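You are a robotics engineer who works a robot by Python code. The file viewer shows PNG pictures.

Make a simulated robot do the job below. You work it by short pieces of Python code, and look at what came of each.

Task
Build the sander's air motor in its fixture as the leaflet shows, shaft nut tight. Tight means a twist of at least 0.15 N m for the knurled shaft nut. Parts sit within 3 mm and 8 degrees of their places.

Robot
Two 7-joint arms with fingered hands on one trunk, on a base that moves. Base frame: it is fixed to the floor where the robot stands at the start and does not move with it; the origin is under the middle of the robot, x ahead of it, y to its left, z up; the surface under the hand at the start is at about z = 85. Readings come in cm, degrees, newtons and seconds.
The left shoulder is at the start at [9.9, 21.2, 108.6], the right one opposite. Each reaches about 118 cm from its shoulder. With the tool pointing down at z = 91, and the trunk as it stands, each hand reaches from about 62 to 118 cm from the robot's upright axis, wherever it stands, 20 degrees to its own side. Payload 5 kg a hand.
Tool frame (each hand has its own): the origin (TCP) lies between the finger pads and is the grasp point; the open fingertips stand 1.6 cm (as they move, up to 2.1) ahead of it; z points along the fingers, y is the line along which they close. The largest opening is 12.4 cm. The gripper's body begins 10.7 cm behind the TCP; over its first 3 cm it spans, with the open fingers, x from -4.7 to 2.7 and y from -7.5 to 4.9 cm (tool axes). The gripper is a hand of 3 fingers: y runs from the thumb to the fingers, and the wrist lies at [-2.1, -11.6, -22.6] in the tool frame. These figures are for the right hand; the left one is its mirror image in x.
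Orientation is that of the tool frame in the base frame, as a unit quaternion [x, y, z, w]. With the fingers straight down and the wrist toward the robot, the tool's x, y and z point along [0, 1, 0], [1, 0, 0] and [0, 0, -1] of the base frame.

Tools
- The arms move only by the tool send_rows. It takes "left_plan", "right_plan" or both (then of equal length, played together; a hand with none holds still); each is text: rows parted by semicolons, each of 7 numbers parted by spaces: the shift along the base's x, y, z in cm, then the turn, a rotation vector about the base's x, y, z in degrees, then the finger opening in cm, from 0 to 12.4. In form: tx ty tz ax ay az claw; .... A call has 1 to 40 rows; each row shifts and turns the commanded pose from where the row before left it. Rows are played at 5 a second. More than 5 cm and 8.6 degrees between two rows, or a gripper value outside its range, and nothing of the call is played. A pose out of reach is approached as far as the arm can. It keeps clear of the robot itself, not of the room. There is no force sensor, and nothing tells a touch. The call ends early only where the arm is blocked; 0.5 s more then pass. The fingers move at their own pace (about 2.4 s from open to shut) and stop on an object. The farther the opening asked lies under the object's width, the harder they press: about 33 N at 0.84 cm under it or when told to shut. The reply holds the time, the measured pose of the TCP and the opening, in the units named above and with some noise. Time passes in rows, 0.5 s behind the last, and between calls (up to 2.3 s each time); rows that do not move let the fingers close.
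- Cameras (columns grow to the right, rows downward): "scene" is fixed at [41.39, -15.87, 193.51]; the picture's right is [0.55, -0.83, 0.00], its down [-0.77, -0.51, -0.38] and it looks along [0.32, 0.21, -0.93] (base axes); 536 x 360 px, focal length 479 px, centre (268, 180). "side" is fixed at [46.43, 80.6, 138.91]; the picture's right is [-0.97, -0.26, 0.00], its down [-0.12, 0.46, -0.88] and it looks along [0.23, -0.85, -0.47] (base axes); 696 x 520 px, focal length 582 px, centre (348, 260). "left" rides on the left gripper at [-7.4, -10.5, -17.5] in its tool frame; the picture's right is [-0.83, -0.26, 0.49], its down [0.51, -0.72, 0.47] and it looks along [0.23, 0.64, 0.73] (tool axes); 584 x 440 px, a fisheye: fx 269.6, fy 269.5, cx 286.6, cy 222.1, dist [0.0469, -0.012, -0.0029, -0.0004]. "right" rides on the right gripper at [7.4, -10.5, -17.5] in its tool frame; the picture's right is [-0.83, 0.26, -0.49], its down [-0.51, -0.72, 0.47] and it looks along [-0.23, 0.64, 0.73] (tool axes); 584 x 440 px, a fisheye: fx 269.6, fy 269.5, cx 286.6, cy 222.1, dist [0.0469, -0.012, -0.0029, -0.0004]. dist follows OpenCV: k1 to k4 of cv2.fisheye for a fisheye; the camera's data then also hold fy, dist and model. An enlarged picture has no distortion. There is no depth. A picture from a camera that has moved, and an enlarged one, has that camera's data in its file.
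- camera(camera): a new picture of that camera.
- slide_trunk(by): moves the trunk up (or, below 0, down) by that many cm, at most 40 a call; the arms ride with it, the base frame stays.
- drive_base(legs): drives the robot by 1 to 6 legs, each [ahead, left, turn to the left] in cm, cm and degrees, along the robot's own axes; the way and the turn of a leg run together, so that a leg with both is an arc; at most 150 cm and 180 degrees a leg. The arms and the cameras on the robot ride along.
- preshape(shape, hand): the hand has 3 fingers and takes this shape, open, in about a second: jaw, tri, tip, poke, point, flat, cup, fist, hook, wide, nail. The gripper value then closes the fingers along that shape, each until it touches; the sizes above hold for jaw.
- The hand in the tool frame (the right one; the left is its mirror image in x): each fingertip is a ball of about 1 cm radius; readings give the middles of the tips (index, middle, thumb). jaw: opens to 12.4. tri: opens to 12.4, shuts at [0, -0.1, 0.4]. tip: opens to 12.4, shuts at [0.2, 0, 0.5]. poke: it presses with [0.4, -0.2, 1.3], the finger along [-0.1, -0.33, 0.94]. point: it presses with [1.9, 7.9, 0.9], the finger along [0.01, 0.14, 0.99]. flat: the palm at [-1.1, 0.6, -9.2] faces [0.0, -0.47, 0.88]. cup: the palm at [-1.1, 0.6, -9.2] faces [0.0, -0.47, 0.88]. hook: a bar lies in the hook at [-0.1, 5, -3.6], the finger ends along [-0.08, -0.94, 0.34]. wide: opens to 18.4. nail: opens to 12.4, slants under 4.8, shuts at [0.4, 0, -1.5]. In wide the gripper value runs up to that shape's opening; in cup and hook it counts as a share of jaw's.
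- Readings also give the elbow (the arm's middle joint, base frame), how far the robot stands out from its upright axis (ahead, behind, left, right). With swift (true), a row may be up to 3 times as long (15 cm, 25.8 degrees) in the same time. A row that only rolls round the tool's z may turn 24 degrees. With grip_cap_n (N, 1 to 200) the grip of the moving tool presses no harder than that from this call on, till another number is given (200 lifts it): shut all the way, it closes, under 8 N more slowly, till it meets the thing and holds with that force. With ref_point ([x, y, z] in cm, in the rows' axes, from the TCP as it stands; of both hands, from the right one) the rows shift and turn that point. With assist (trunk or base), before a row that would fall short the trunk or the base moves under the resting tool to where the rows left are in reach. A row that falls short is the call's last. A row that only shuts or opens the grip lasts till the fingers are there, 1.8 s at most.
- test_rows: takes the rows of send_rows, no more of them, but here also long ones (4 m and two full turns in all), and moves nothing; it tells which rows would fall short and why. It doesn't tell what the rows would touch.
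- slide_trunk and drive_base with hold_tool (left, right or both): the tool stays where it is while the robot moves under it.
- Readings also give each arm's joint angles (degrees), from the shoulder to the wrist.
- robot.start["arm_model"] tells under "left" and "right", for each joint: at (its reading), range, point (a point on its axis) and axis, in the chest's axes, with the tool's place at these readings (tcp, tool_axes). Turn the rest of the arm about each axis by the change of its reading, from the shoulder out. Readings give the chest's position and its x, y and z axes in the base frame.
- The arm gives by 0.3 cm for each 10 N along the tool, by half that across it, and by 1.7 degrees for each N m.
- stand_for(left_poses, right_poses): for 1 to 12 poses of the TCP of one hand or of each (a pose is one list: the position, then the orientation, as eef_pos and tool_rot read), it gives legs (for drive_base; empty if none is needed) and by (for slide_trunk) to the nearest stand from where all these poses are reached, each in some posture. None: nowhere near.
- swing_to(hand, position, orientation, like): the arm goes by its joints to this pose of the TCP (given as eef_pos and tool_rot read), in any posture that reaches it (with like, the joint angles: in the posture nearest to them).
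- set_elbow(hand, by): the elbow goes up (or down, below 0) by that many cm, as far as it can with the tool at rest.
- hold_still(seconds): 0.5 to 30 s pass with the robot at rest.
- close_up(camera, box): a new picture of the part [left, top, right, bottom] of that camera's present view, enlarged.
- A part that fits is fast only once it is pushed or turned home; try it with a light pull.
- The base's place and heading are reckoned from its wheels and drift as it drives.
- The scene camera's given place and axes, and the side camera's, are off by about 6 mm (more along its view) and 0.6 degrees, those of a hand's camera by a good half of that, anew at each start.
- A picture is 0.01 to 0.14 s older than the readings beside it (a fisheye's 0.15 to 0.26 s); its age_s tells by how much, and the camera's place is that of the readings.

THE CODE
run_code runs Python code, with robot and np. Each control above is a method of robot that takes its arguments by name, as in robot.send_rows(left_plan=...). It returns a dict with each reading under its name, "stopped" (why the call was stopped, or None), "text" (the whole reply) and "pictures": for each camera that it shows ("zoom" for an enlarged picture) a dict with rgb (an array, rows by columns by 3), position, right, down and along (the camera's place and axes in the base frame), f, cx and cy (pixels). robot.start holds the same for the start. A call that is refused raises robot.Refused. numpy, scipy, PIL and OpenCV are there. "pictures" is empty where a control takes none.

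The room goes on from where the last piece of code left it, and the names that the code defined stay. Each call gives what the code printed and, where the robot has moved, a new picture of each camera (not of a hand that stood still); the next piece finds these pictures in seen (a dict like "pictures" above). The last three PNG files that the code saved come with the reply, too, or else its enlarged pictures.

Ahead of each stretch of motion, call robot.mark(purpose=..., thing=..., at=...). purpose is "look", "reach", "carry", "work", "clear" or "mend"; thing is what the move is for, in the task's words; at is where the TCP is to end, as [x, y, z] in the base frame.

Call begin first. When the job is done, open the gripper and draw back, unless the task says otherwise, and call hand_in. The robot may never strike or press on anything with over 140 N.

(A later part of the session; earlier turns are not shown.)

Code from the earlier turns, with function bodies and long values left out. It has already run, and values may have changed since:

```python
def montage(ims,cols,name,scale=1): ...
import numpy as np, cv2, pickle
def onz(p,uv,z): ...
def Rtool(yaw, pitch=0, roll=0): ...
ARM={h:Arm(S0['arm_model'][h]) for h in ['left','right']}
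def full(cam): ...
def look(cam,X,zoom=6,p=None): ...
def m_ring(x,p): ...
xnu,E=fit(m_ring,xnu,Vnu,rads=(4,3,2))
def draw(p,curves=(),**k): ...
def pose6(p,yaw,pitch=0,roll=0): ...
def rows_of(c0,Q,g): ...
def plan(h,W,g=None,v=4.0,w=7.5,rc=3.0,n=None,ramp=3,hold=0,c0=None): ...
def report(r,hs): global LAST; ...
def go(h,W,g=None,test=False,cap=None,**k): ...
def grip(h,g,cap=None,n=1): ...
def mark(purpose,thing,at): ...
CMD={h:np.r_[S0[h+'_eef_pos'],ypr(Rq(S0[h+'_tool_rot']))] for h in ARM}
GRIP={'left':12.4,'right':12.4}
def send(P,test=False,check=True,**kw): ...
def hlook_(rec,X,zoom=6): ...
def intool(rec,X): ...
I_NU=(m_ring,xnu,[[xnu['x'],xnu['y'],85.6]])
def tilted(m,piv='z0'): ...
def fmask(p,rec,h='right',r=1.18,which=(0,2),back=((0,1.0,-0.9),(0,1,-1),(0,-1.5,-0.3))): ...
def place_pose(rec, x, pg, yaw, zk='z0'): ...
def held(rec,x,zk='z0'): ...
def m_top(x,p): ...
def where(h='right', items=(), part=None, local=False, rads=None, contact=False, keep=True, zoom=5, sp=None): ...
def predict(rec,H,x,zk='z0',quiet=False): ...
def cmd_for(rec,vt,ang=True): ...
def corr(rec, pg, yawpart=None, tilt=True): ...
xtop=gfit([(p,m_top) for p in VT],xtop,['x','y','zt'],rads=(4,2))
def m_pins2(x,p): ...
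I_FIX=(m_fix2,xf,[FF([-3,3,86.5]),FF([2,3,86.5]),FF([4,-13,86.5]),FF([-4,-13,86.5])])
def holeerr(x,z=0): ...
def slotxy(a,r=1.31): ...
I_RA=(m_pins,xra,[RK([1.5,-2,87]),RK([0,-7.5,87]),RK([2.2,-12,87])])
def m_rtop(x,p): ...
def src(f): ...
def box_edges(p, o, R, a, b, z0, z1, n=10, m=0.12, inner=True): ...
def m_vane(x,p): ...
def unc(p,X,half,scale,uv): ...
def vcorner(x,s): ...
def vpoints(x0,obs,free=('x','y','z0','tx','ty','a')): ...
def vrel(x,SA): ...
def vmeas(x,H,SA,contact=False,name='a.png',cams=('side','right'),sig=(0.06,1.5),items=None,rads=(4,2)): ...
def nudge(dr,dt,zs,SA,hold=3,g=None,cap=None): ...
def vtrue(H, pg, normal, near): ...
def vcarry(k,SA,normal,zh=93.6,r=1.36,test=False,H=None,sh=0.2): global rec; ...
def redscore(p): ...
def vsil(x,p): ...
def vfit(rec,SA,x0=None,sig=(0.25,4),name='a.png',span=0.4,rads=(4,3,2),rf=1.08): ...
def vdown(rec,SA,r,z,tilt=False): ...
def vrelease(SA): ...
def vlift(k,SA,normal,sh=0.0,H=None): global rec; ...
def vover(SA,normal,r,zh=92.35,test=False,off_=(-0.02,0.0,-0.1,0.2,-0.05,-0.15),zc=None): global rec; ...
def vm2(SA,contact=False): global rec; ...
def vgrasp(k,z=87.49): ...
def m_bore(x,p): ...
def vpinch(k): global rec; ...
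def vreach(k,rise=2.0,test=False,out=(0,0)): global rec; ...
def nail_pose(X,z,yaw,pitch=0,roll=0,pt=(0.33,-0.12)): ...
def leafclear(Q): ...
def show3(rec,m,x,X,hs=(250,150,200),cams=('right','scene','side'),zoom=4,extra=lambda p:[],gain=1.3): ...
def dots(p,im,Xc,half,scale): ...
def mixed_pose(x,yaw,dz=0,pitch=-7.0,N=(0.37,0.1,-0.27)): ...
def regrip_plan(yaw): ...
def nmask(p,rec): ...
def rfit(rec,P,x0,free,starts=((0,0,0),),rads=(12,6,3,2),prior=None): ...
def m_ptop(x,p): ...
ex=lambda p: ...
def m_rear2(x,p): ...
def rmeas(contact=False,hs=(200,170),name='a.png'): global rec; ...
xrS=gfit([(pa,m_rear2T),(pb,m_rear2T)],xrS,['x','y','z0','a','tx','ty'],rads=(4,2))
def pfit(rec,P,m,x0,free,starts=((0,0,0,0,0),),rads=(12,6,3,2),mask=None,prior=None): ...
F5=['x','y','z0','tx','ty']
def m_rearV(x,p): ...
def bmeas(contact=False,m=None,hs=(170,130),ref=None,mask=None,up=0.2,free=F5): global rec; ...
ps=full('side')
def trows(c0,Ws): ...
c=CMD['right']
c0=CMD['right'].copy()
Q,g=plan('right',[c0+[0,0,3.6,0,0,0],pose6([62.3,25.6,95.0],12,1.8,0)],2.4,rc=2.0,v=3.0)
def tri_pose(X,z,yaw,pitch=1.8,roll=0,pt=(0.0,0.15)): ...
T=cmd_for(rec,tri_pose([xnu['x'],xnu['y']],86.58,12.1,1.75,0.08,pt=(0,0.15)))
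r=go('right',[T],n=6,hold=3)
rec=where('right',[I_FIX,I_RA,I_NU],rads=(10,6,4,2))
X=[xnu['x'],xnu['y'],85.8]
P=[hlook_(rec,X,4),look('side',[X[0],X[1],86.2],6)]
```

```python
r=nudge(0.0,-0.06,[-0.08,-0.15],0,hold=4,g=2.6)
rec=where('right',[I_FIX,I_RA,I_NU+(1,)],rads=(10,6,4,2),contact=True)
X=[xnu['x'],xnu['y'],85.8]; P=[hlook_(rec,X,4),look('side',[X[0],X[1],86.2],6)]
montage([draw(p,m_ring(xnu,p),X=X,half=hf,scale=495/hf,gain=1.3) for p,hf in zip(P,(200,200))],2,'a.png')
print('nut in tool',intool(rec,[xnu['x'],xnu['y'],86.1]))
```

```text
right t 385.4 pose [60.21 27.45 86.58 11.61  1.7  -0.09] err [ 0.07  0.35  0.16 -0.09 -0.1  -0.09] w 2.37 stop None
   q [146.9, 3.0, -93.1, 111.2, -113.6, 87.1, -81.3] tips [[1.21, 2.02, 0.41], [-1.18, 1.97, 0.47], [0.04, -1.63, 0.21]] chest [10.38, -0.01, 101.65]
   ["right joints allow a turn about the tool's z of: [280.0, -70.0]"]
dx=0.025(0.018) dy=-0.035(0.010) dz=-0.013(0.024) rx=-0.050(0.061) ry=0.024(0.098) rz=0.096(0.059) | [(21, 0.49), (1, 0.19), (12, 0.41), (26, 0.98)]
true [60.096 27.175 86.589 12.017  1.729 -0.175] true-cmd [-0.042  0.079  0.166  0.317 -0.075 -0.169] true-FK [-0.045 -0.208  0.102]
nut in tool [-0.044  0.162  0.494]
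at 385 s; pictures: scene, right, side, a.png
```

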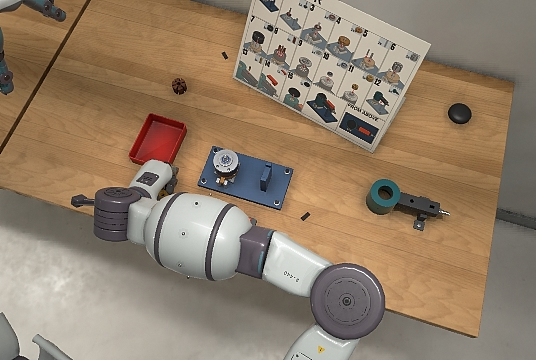

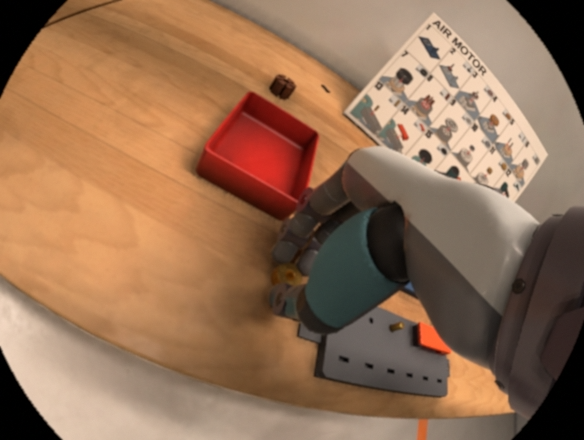

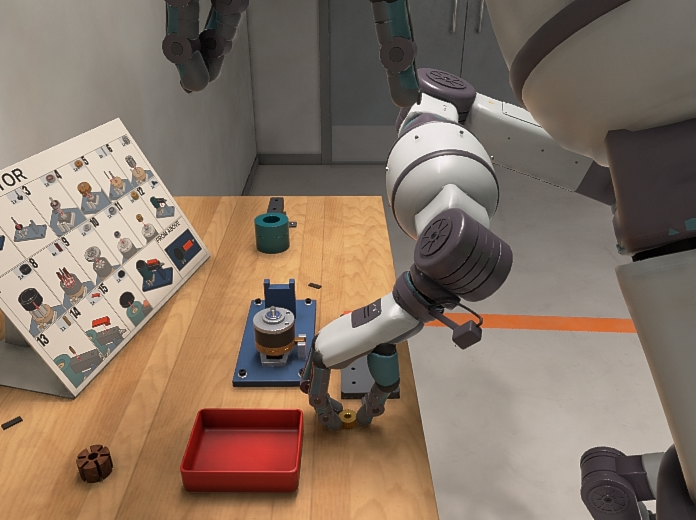

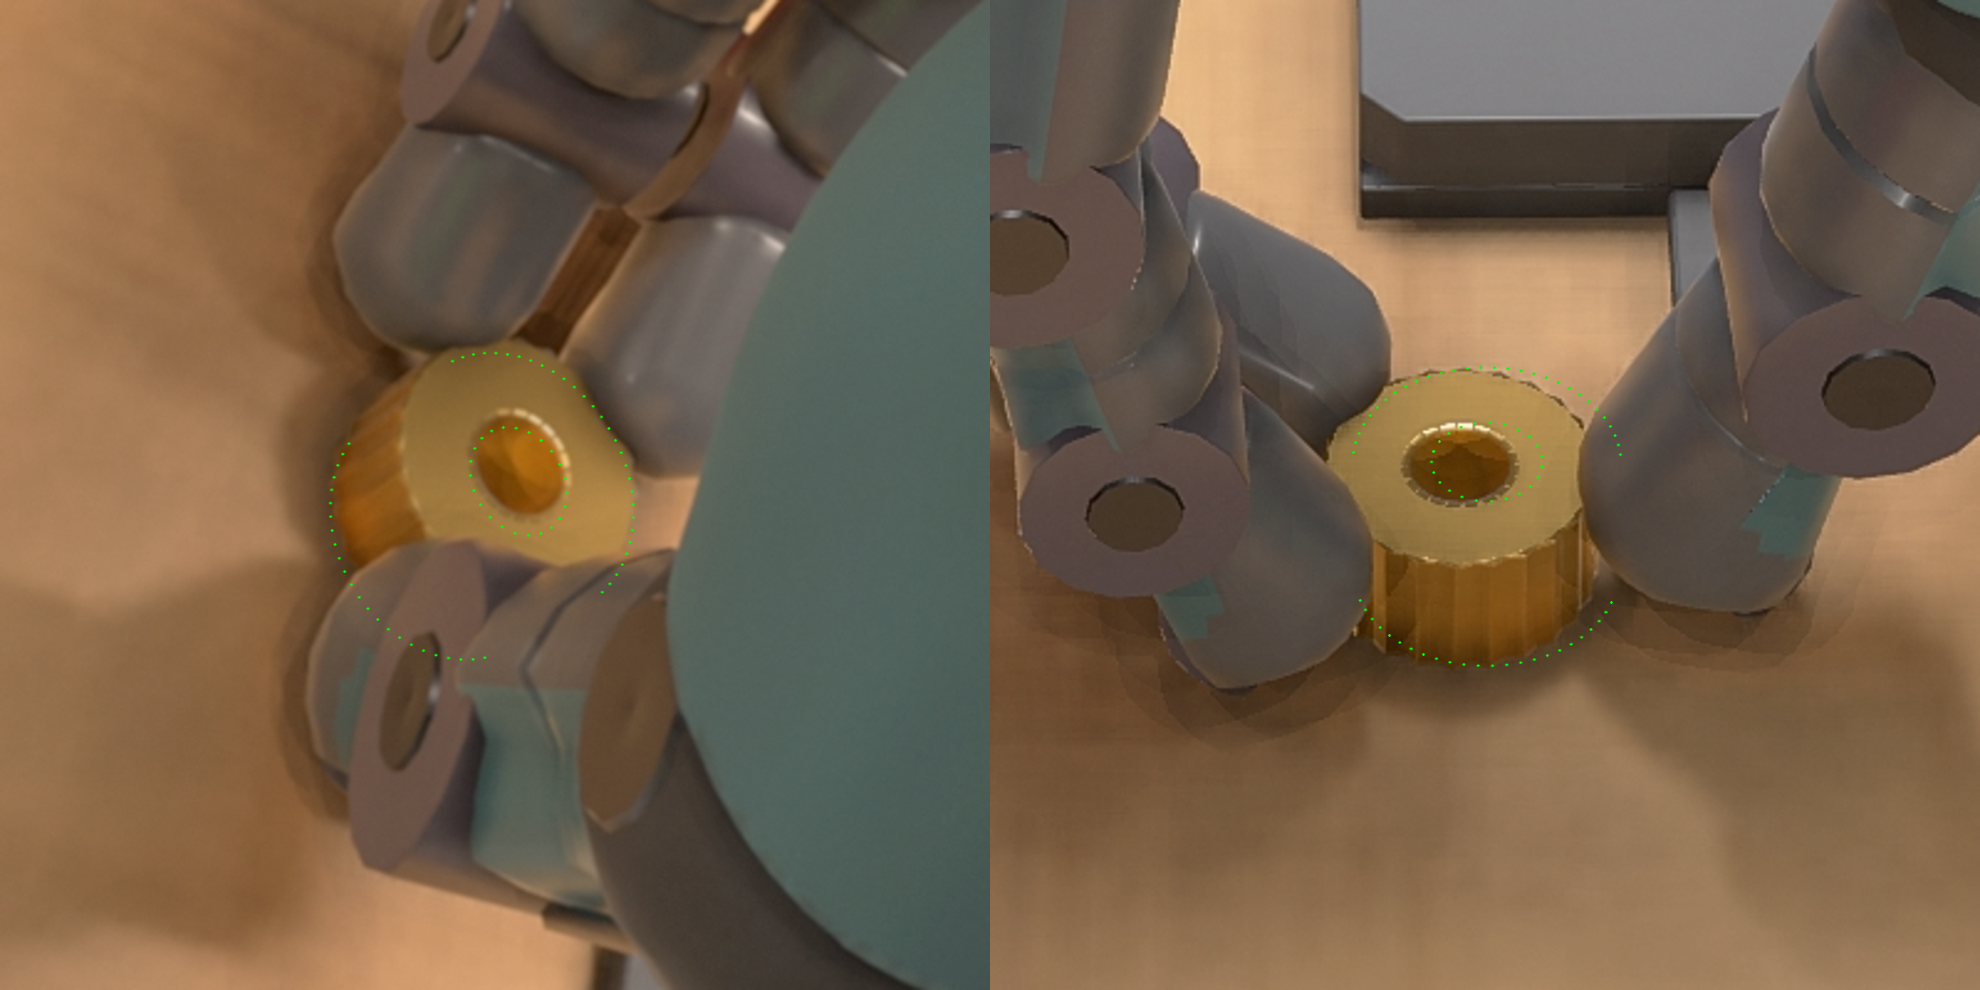

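```python
r=grip('right',0,cap=10,n=3)
mark('carry','knurled shaft nut',[73.9,17.6,95.6])
r=nudge(0,0,[0.1,0.25,0.5,0.9,1.4,2.0],0,hold=3)
rec=where('right',[I_FIX,I_RA],rads=(10,6,4,2))
xn=dict(xnu,tx=0,ty=0,a=0); p=rec['p']+rec['RT']@[0,0.3,1.55]; xn.update(x=p[0],y=p[1],z0=p[2])
m_ringT=tilted(m_ring)
X=[xn['x'],xn['y'],xn['z0']+0.8]; P=[hlook_(rec,X,4),look('side',X,6)]
montage([draw(p,m_ringT(xn,p),X=X,half=hf,scale=495/hf,gain=1.3) for p,hf in zip(P,(200,200))],2,'a.png')
```

```text
right t 386.4 pose [60.16 27.46 86.58 11.61  1.52 -0.24] err [ 0.02  0.36  0.16 -0.09 -0.28 -0.23] w 2.15 stop None
   q [146.9, 3.0, -93.0, 111.2, -113.6, 87.1, -81.3] tips [[1.22, 1.91, 0.32], [-1.23, 1.93, 0.37], [0.04, -1.63, 0.21]] chest [10.37, -0.01, 101.65]
   ["right joints allow a turn about the tool's z of: [280.0, -70.0]"]
right t 388.3 pose [60.19 27.42 88.42 11.61  1.68 -0.25] err [ 0.05  0.32 -0.   -0.09 -0.12 -0.25] w 2.11 stop None
   q [148.0, 3.2, -91.7, 110.7, -112.1, 87.7, -82.3] tips [[1.22, 1.91, 0.32], [-1.23, 1.93, 0.37], [0.07, -1.63, 0.27]] chest [10.42, 0.0, 101.64]
   ["right joints allow a turn about the tool's z of: [280.0, -70.0]"]
dx=0.019(0.044) dy=0.047(0.044) dz=-0.048(0.058) rx=0.098(0.078) ry=0.037(0.097) rz=-0.154(0.060) | [(20, 0.36), (21, 0.18), (42, 0.18)]
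true [60.129 27.239 88.507 11.781  1.668 -0.119] true-cmd [-0.009  0.143  0.085  0.081 -0.135 -0.114] true-FK [-0.077 -0.175  0.098]
at 388 s; pictures: scene, right, side, a.png
```

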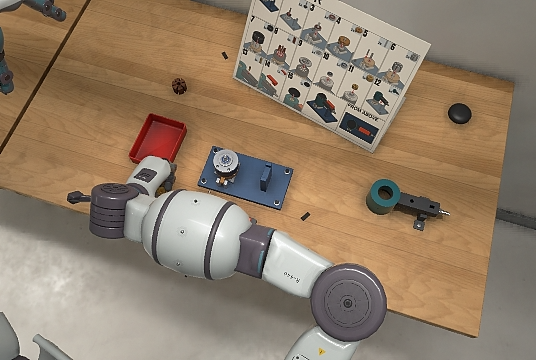

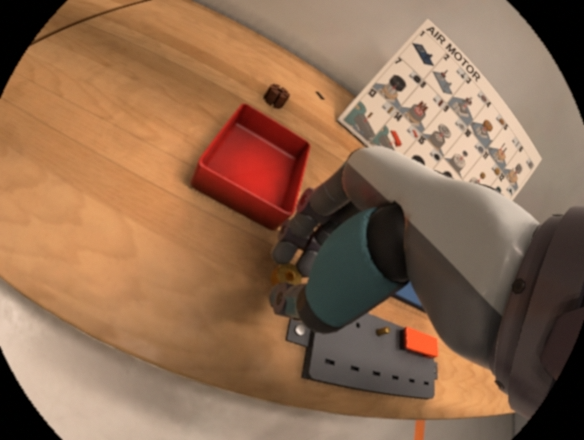

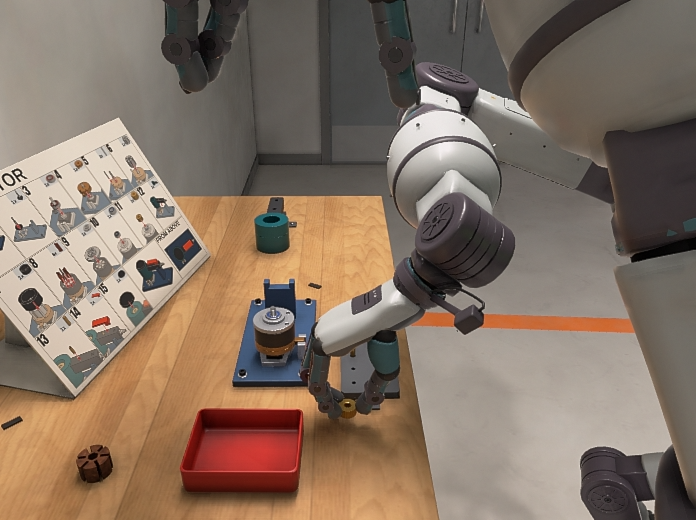

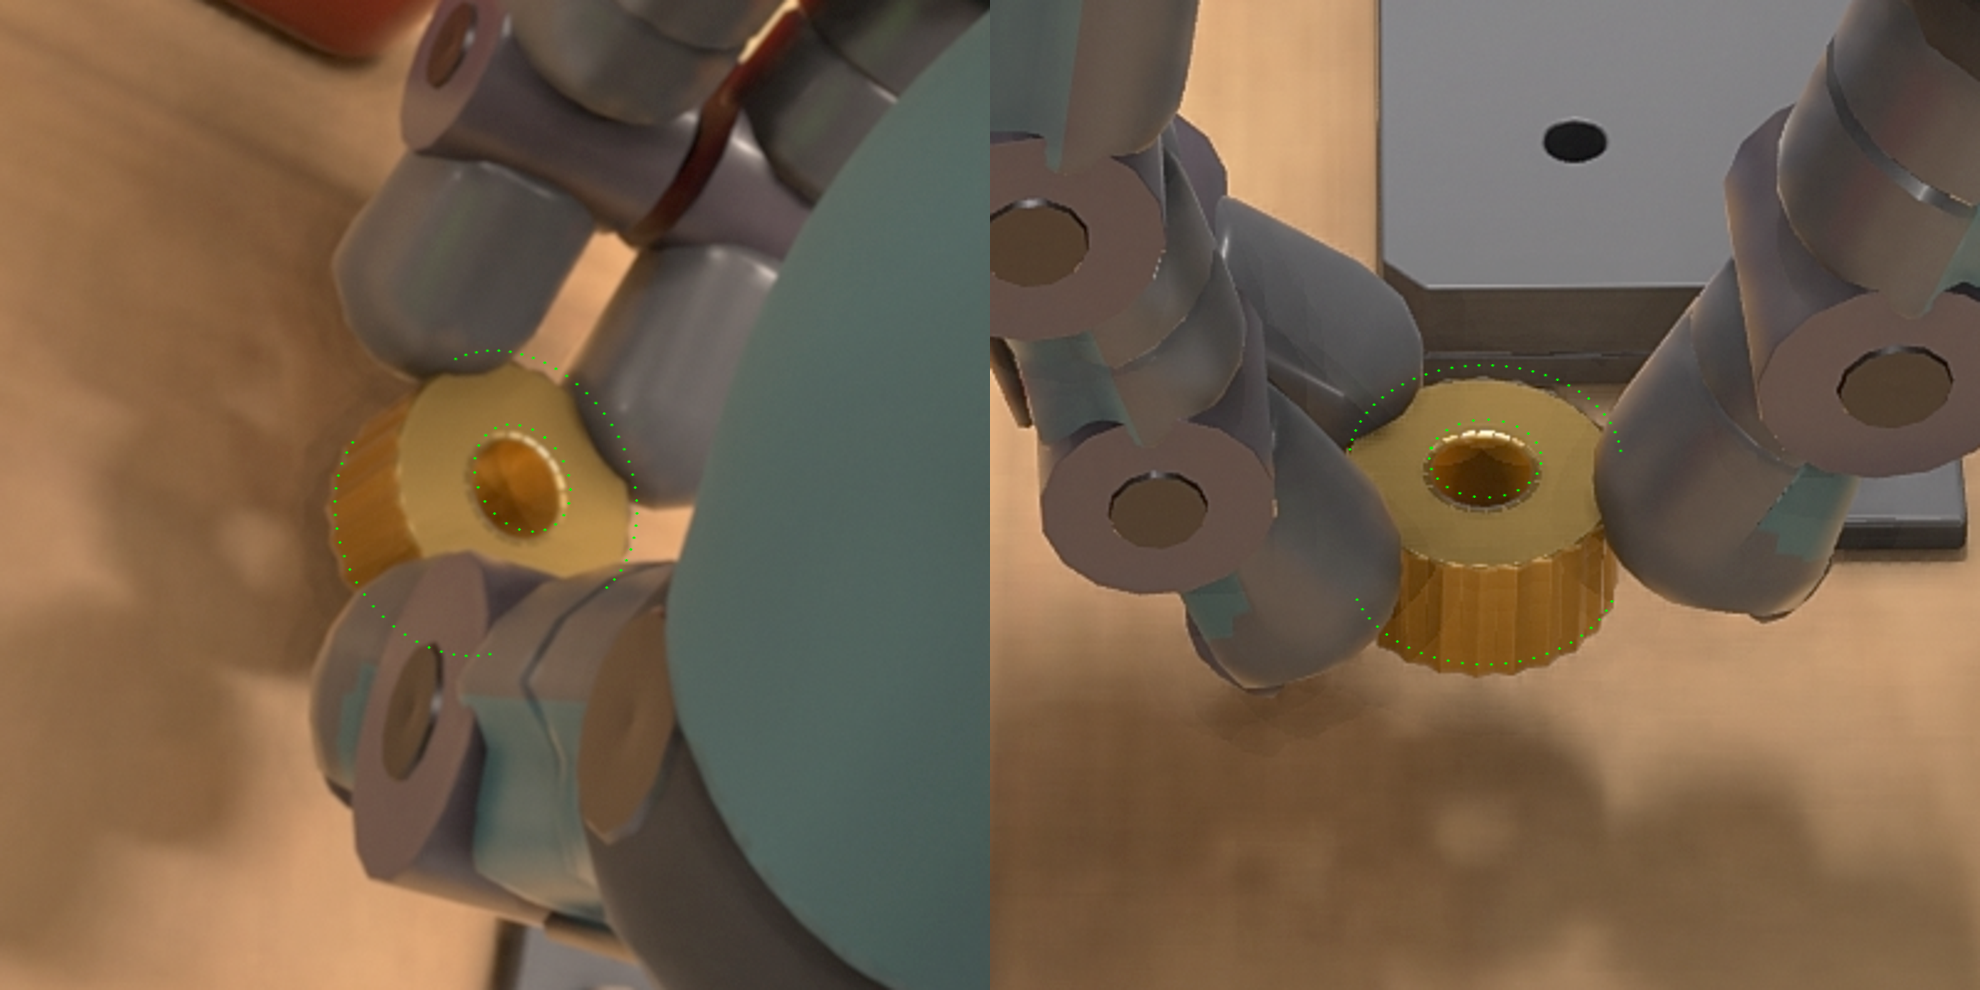

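```python
for p in P: fmask(p,rec,'right',which=(0,1,2))
xn=pfit(rec,P,m_ringT,xn,F5,rads=(10,6,3,2),mask=None); rec['x']=xn; rec['H']=held(rec,xn)
montage([draw(p,m_ringT(xn,p),X=X,half=hf,scale=495/hf,gain=1.3) for p,hf in zip(P,(140,120))],2,'a.png')
```

```text
956 x=60.487 y=27.291 z0=86.784 tx=1.229 ty=1.971 a=0.000 in hand [-0.018  0.311  1.733]
at 388 s; pictures: a.png
```

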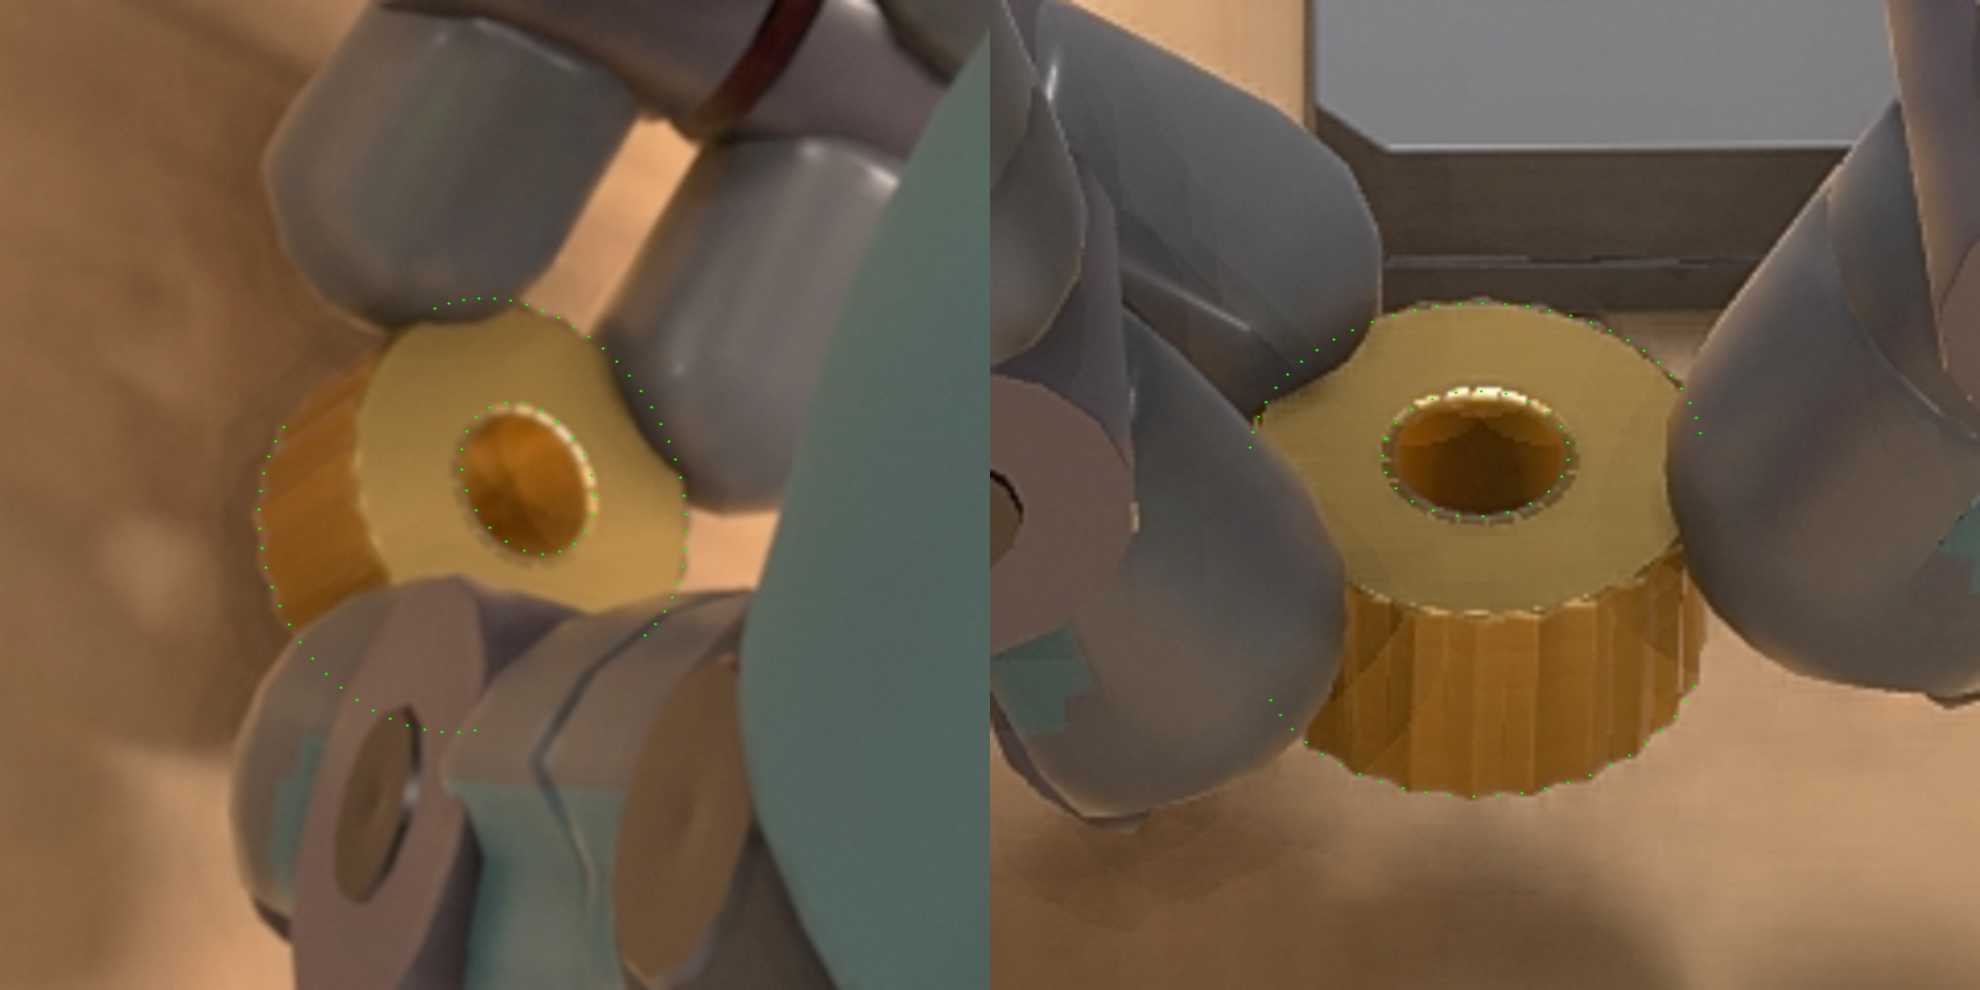

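```python
def tmask(p,rec): return fmask(p,rec,'right',r=1.08,which=(0,1,2),back=((0,0.6,-1.0),(0,0.8,-1),(0,-0.7,-1.0)))
def nmeas(items,contact=False,hs=(140,120),local=True,extra=lambda p:[],rads=(6,3,2),free=F5,cams=('right','side')):
    global rec
    H=rec['H']; x=rec['x']
    rec=where('right',items,local=local,sp=0.12,rads=(12,8,4,2),contact=contact)
    xp=predict(rec,H,x,quiet=True); X=[xp['x'],xp['y'],xp['z0']+0.7]; P=[hlook_(rec,X,5) if c=='right' else look(c,X,6) for c in cams]
    x=pfit(rec,P,m_ringT,xp,free,rads=rads,mask=tmask); rec['x']=x; rec['H']=held(rec,x); rec['pv']=P
    print('to shaft %.3f %.3f'%(x['x']-xtop['x'],x['y']-xtop['y']))
    montage([draw(p,m_ringT(x,p)+extra(p),X=X,half=hf,scale=495/hf,gain=1.3) for p,hf in zip(P,hs)],2,'a.png'); return x
r=nudge(0,0,[0.2,0.45,0.7,0.95,1.2],0,hold=3)
x=nmeas([I_FIX,I_RA])
```

```text
right t 390.0 pose [60.08 27.35 89.62 11.61  1.68 -0.25] err [-0.06  0.25 -0.   -0.09 -0.12 -0.25] w 1.92 stop None
   q [148.6, 3.3, -90.9, 110.5, -111.2, 88.1, -82.9] tips [[1.26, 1.87, 0.45], [-1.31, 1.77, 0.41], [0.09, -1.59, 0.33]] chest [10.41, 0.0, 101.64]
   ["right joints allow a turn about the tool's z of: [280.0, -70.0]"]
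dx=0.012(0.035) dy=-0.081(0.040) dz=-0.015(0.040) rx=0.009(0.038) ry=0.003(0.040) rz=-0.008(0.036) | [(22, 0.28), (42, 0.14)]
true [60.093 27.149 89.635 11.742  1.725 -0.181] true-cmd [-0.045  0.053  0.013  0.042 -0.079 -0.175] true-FK [ 0.006 -0.241  0.167]
874 x=60.473 y=27.149 z0=87.826 tx=0.007 ty=1.083 a=-0.041 in hand [-0.072  0.317  1.82 ]
to shaft -13.500 9.413
at 390 s; pictures: scene, right, side, a.png
```

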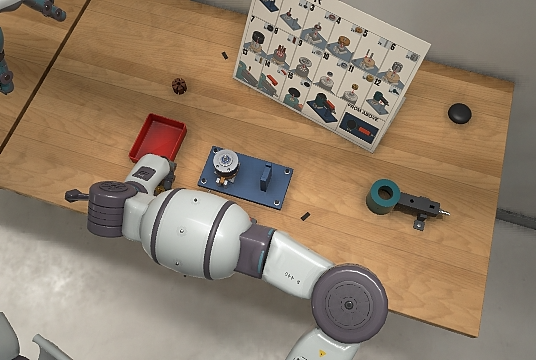

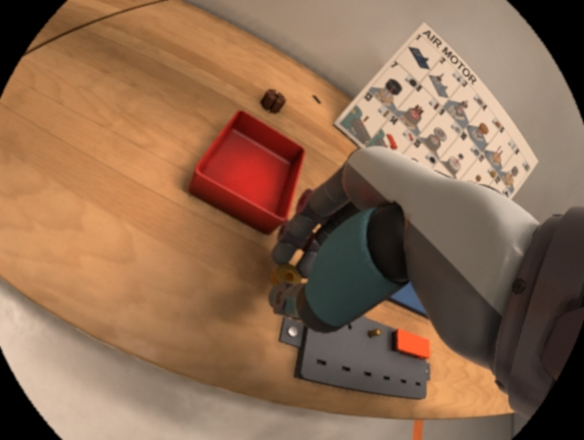

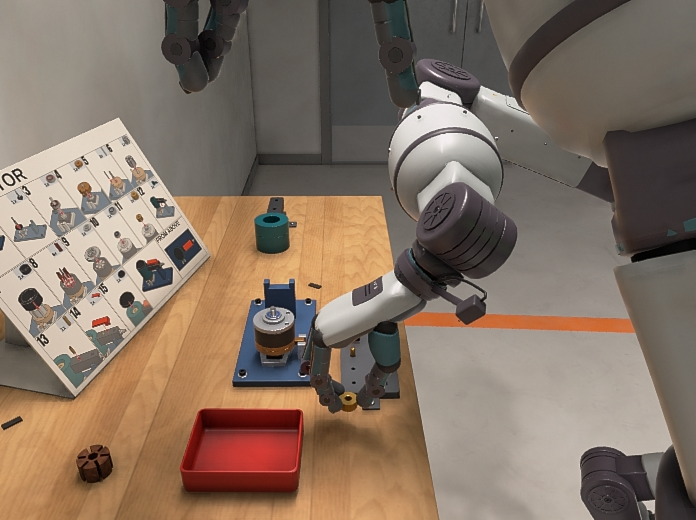

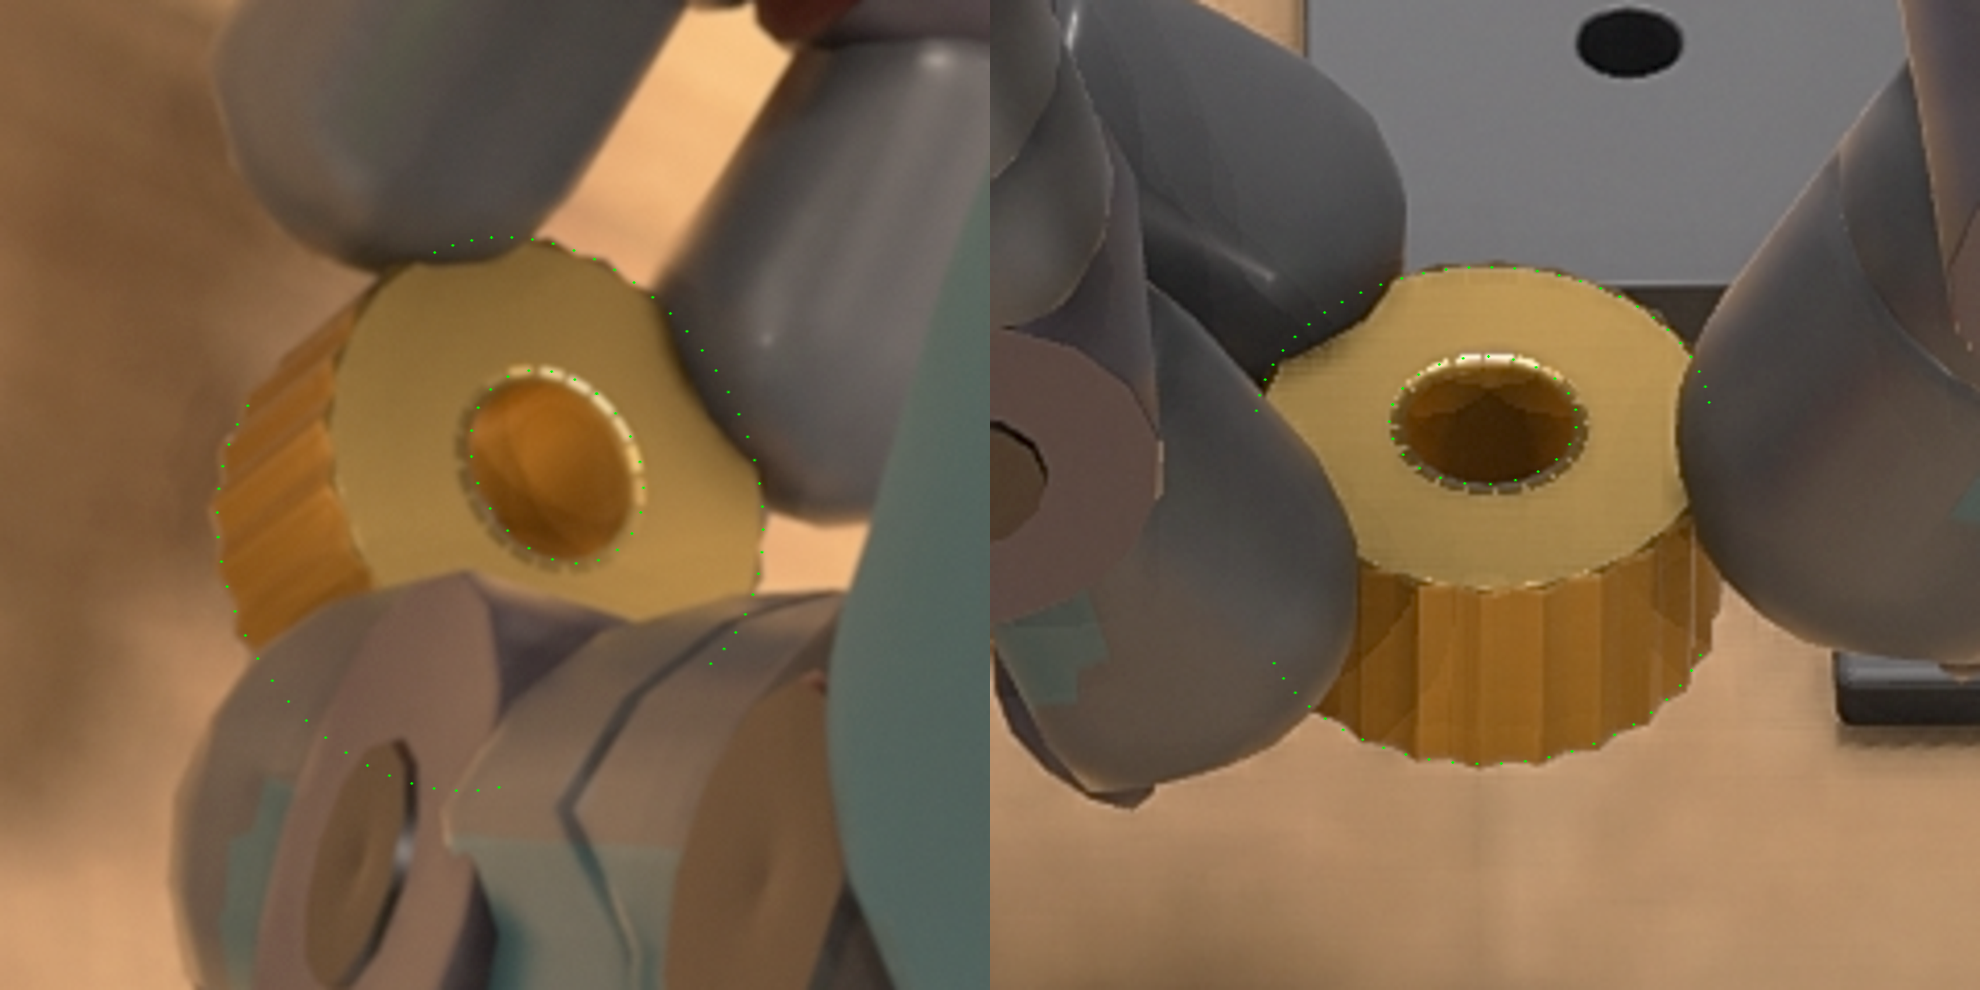

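```python
Tt=place_pose(rec,rec['x'],[xtop['x'],xtop['y'],94.72],30); T=Tt-np.array([-0.06,0.0,0.02,0.25,-0.05,-0.1]); print(Tt,T)
c0=CMD['right'].copy()
W1=pose6([64.5,24,97.0],18,T[4],T[5]); 
Q,g=plan('right',[W1,T+[-0.5,0.4,0.25,0,0,0],T],0,rc=[3.0,0.5],v=2.5,hold=4); print(np.round(Q[:,:4],1))
r=send({'right':(Q,g)})
LM2=[I_FIX,I_RA,(m_rearV,xrS,[[74,17.7,92.5]])]
ex=lambda p:m_top(xtop,p)+m_rearV(xrS,p)
x=nmeas(LM2,local=False,extra=ex,hs=(170,150))
```

```text
[73.58  17.606 96.522 30.009  2.784 -0.408] [73.64  17.606 96.502 29.759  2.834 -0.308]
[[60.3 27.  90.  12. ]
 [60.9 26.5 91.  12.8]
 [61.9 25.8 92.6 14.3]
 [63.1 25.  94.7 16. ]
 [64.6 23.9 96.3 18.1]
 [66.5 22.6 96.9 20.8]
 [68.6 21.2 96.9 23.6]
 [70.6 19.7 96.8 26.3]
 [72.3 18.6 96.8 28.7]
 [73.3 17.8 96.6 29.7]
 [73.6 17.6 96.5 29.8]
 [73.6 17.6 96.5 29.8]
 [73.6 17.6 96.5 29.8]
 [73.6 17.6 96.5 29.8]
 [73.6 17.6 96.5 29.8]]
right t 393.1 pose [73.63 17.95 96.34 29.6   2.71 -0.55] err [-0.01  0.34 -0.16 -0.16 -0.13 -0.24] w 1.73 stop None
   q [146.7, 19.1, -86.6, 102.9, -106.4, 73.2, -121.2] tips [[1.2, 1.81, 0.5], [-1.31, 1.77, 0.41], [0.01, -1.68, 0.33]] chest [10.42, 0.0, 101.61]
   ["right joints allow a turn about the tool's z of: [320.0, -30.0]"]
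dx=-0.020(0.009) dy=0.040(0.007) dz=-0.064(0.010) rx=-0.079(0.035) ry=-0.055(0.047) rz=-0.147(0.028) | [(63, 0.52), (101, 0.31), (49, 0.07), (55, 0.18)]
true [73.585 17.703 96.484 29.641  2.574 -0.591] true-cmd [-0.055  0.096 -0.018 -0.118 -0.261 -0.283] true-FK [-0.029 -0.207  0.052]
816 x=73.934 y=17.819 z0=94.727 tx=0.240 ty=-2.690 a=17.840 in hand [-0.054  0.282  1.772]
to shaft -0.039 0.083
at 393 s; pictures: scene, right, side, a.png
```

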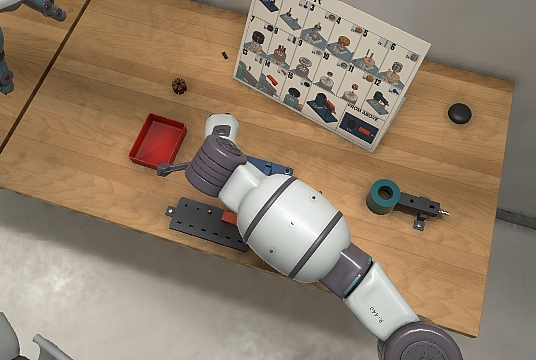

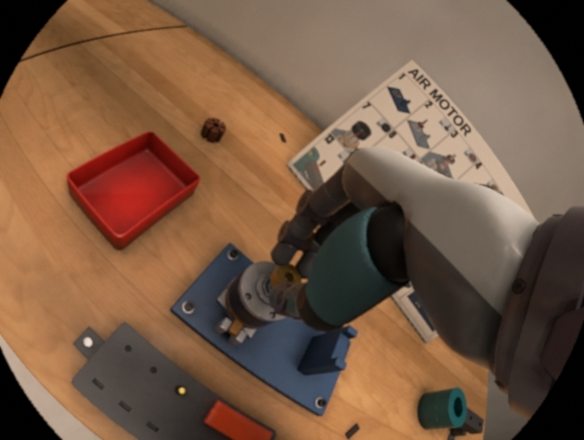

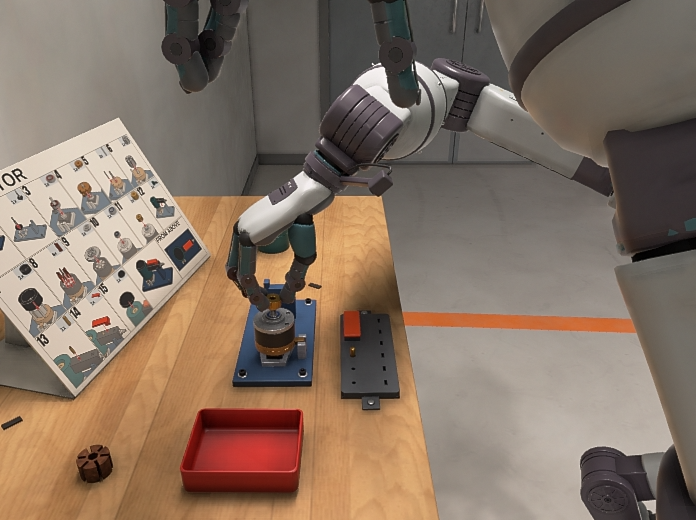

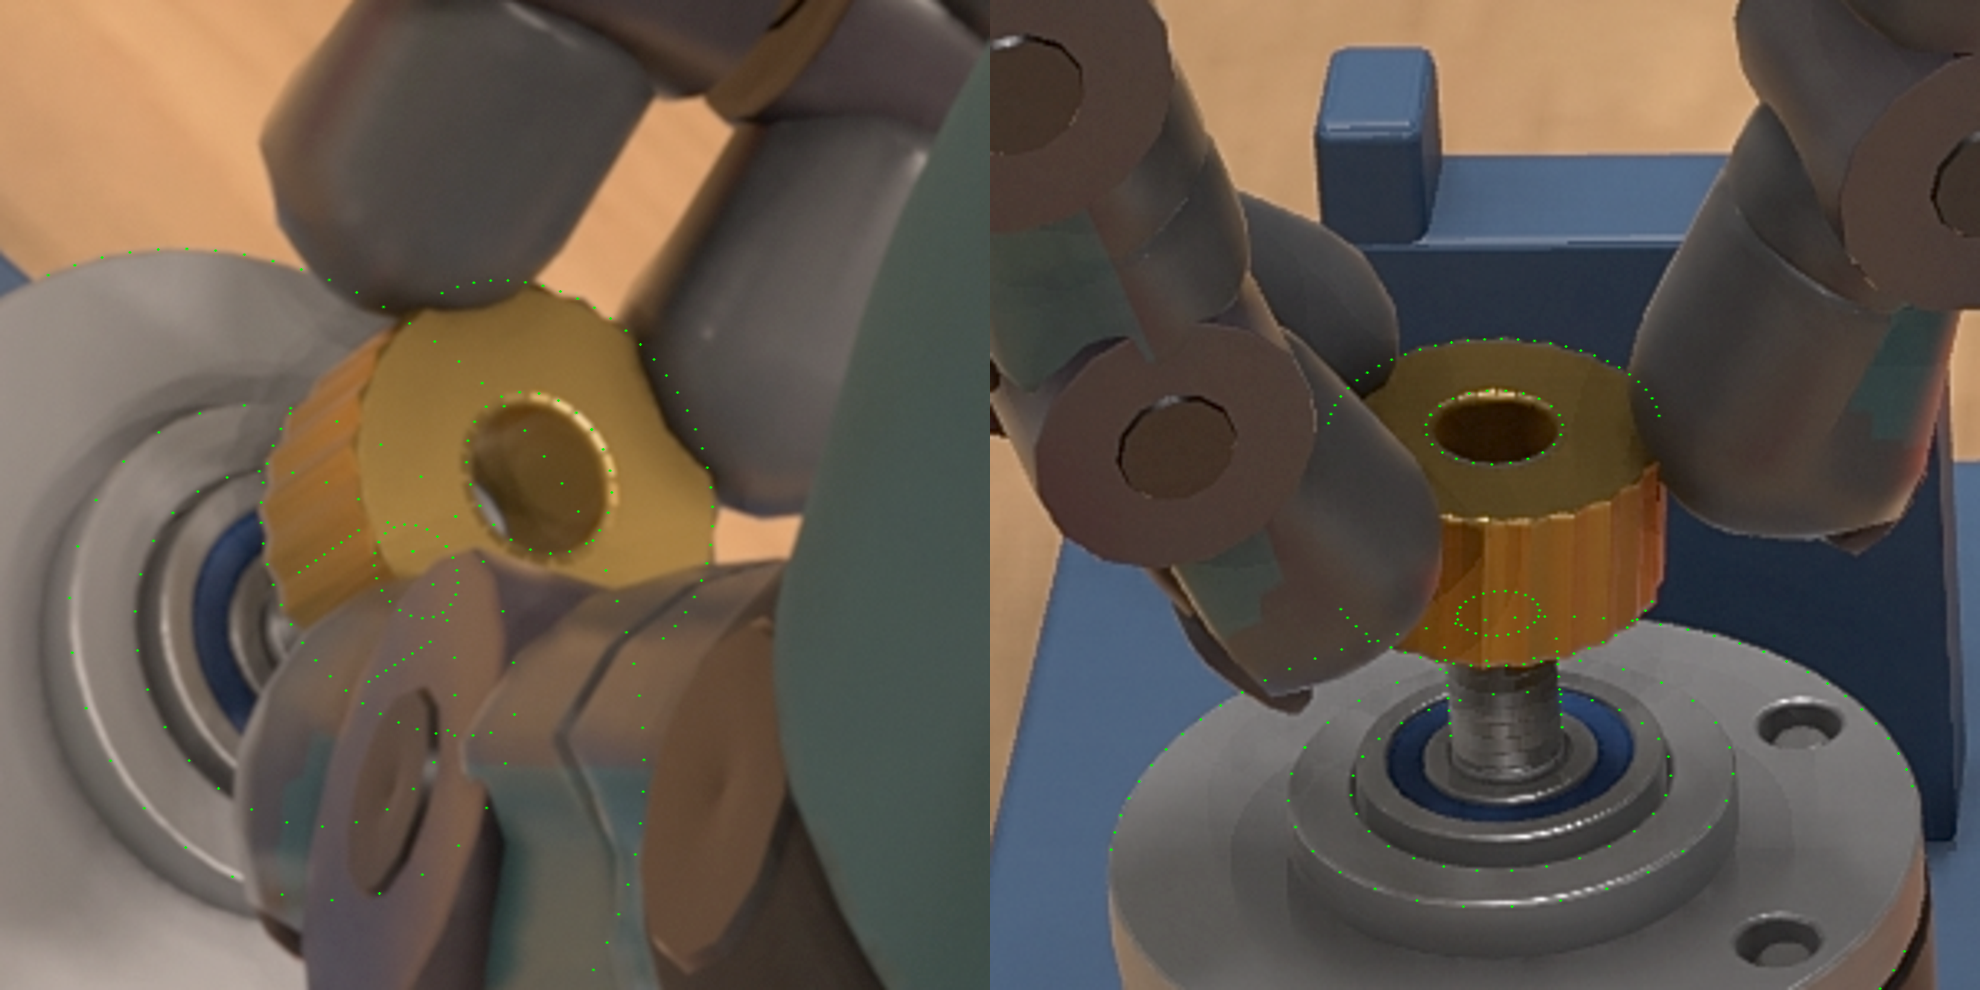

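```python
SH=np.array([73.96,17.745])
xh=dict(rec['x']); xh['tx']*=0.6; xh['ty']*=0.6; rec['x']=xh
pg=np.array([xh['x'],xh['y'],94.42]); pg[:2]+=0.7*(SH-pg[:2])
T=corr(rec,pg); print(T-CMD['right'])
r=go('right',[T],n=3,ramp=1,hold=4)
rec['H']=held(rec,xh)
x=nmeas(LM2,extra=ex,hs=(170,150))
```

```text
[ 0.068 -0.047 -0.297 -0.022 -1.474  0.673]
right t 394.6 pose [73.6  17.95 96.17 30.    1.28  0.08] err [-0.11  0.39 -0.03  0.26 -0.08 -0.29] w 1.77 stop None
   q [146.3, 19.0, -86.4, 102.0, -104.9, 73.3, -122.4] tips [[1.2, 1.81, 0.5], [-1.31, 1.77, 0.41], [0.06, -1.67, 0.2]] chest [10.42, 0.0, 101.61]
   ["right joints allow a turn about the tool's z of: [320.0, -30.0]"]
dx=-0.001(0.007) dy=-0.017(0.006) dz=0.066(0.010) rx=-0.055(0.027) ry=0.019(0.033) rz=0.002(0.023) | [(63, 0.39), (97, 0.4), (48, 0.1), (56, 0.4)]
true [73.644 17.631 96.25  29.888  1.35   0.107] true-cmd [-0.064  0.072  0.045  0.15  -0.011 -0.258] true-FK [-0.02  -0.212  0.123]
811 x=73.942 y=17.785 z0=94.481 tx=0.382 ty=-1.804 a=18.109 in hand [-0.019  0.293  1.776]
to shaft -0.031 0.049
at 395 s; pictures: scene, side, a.png
```

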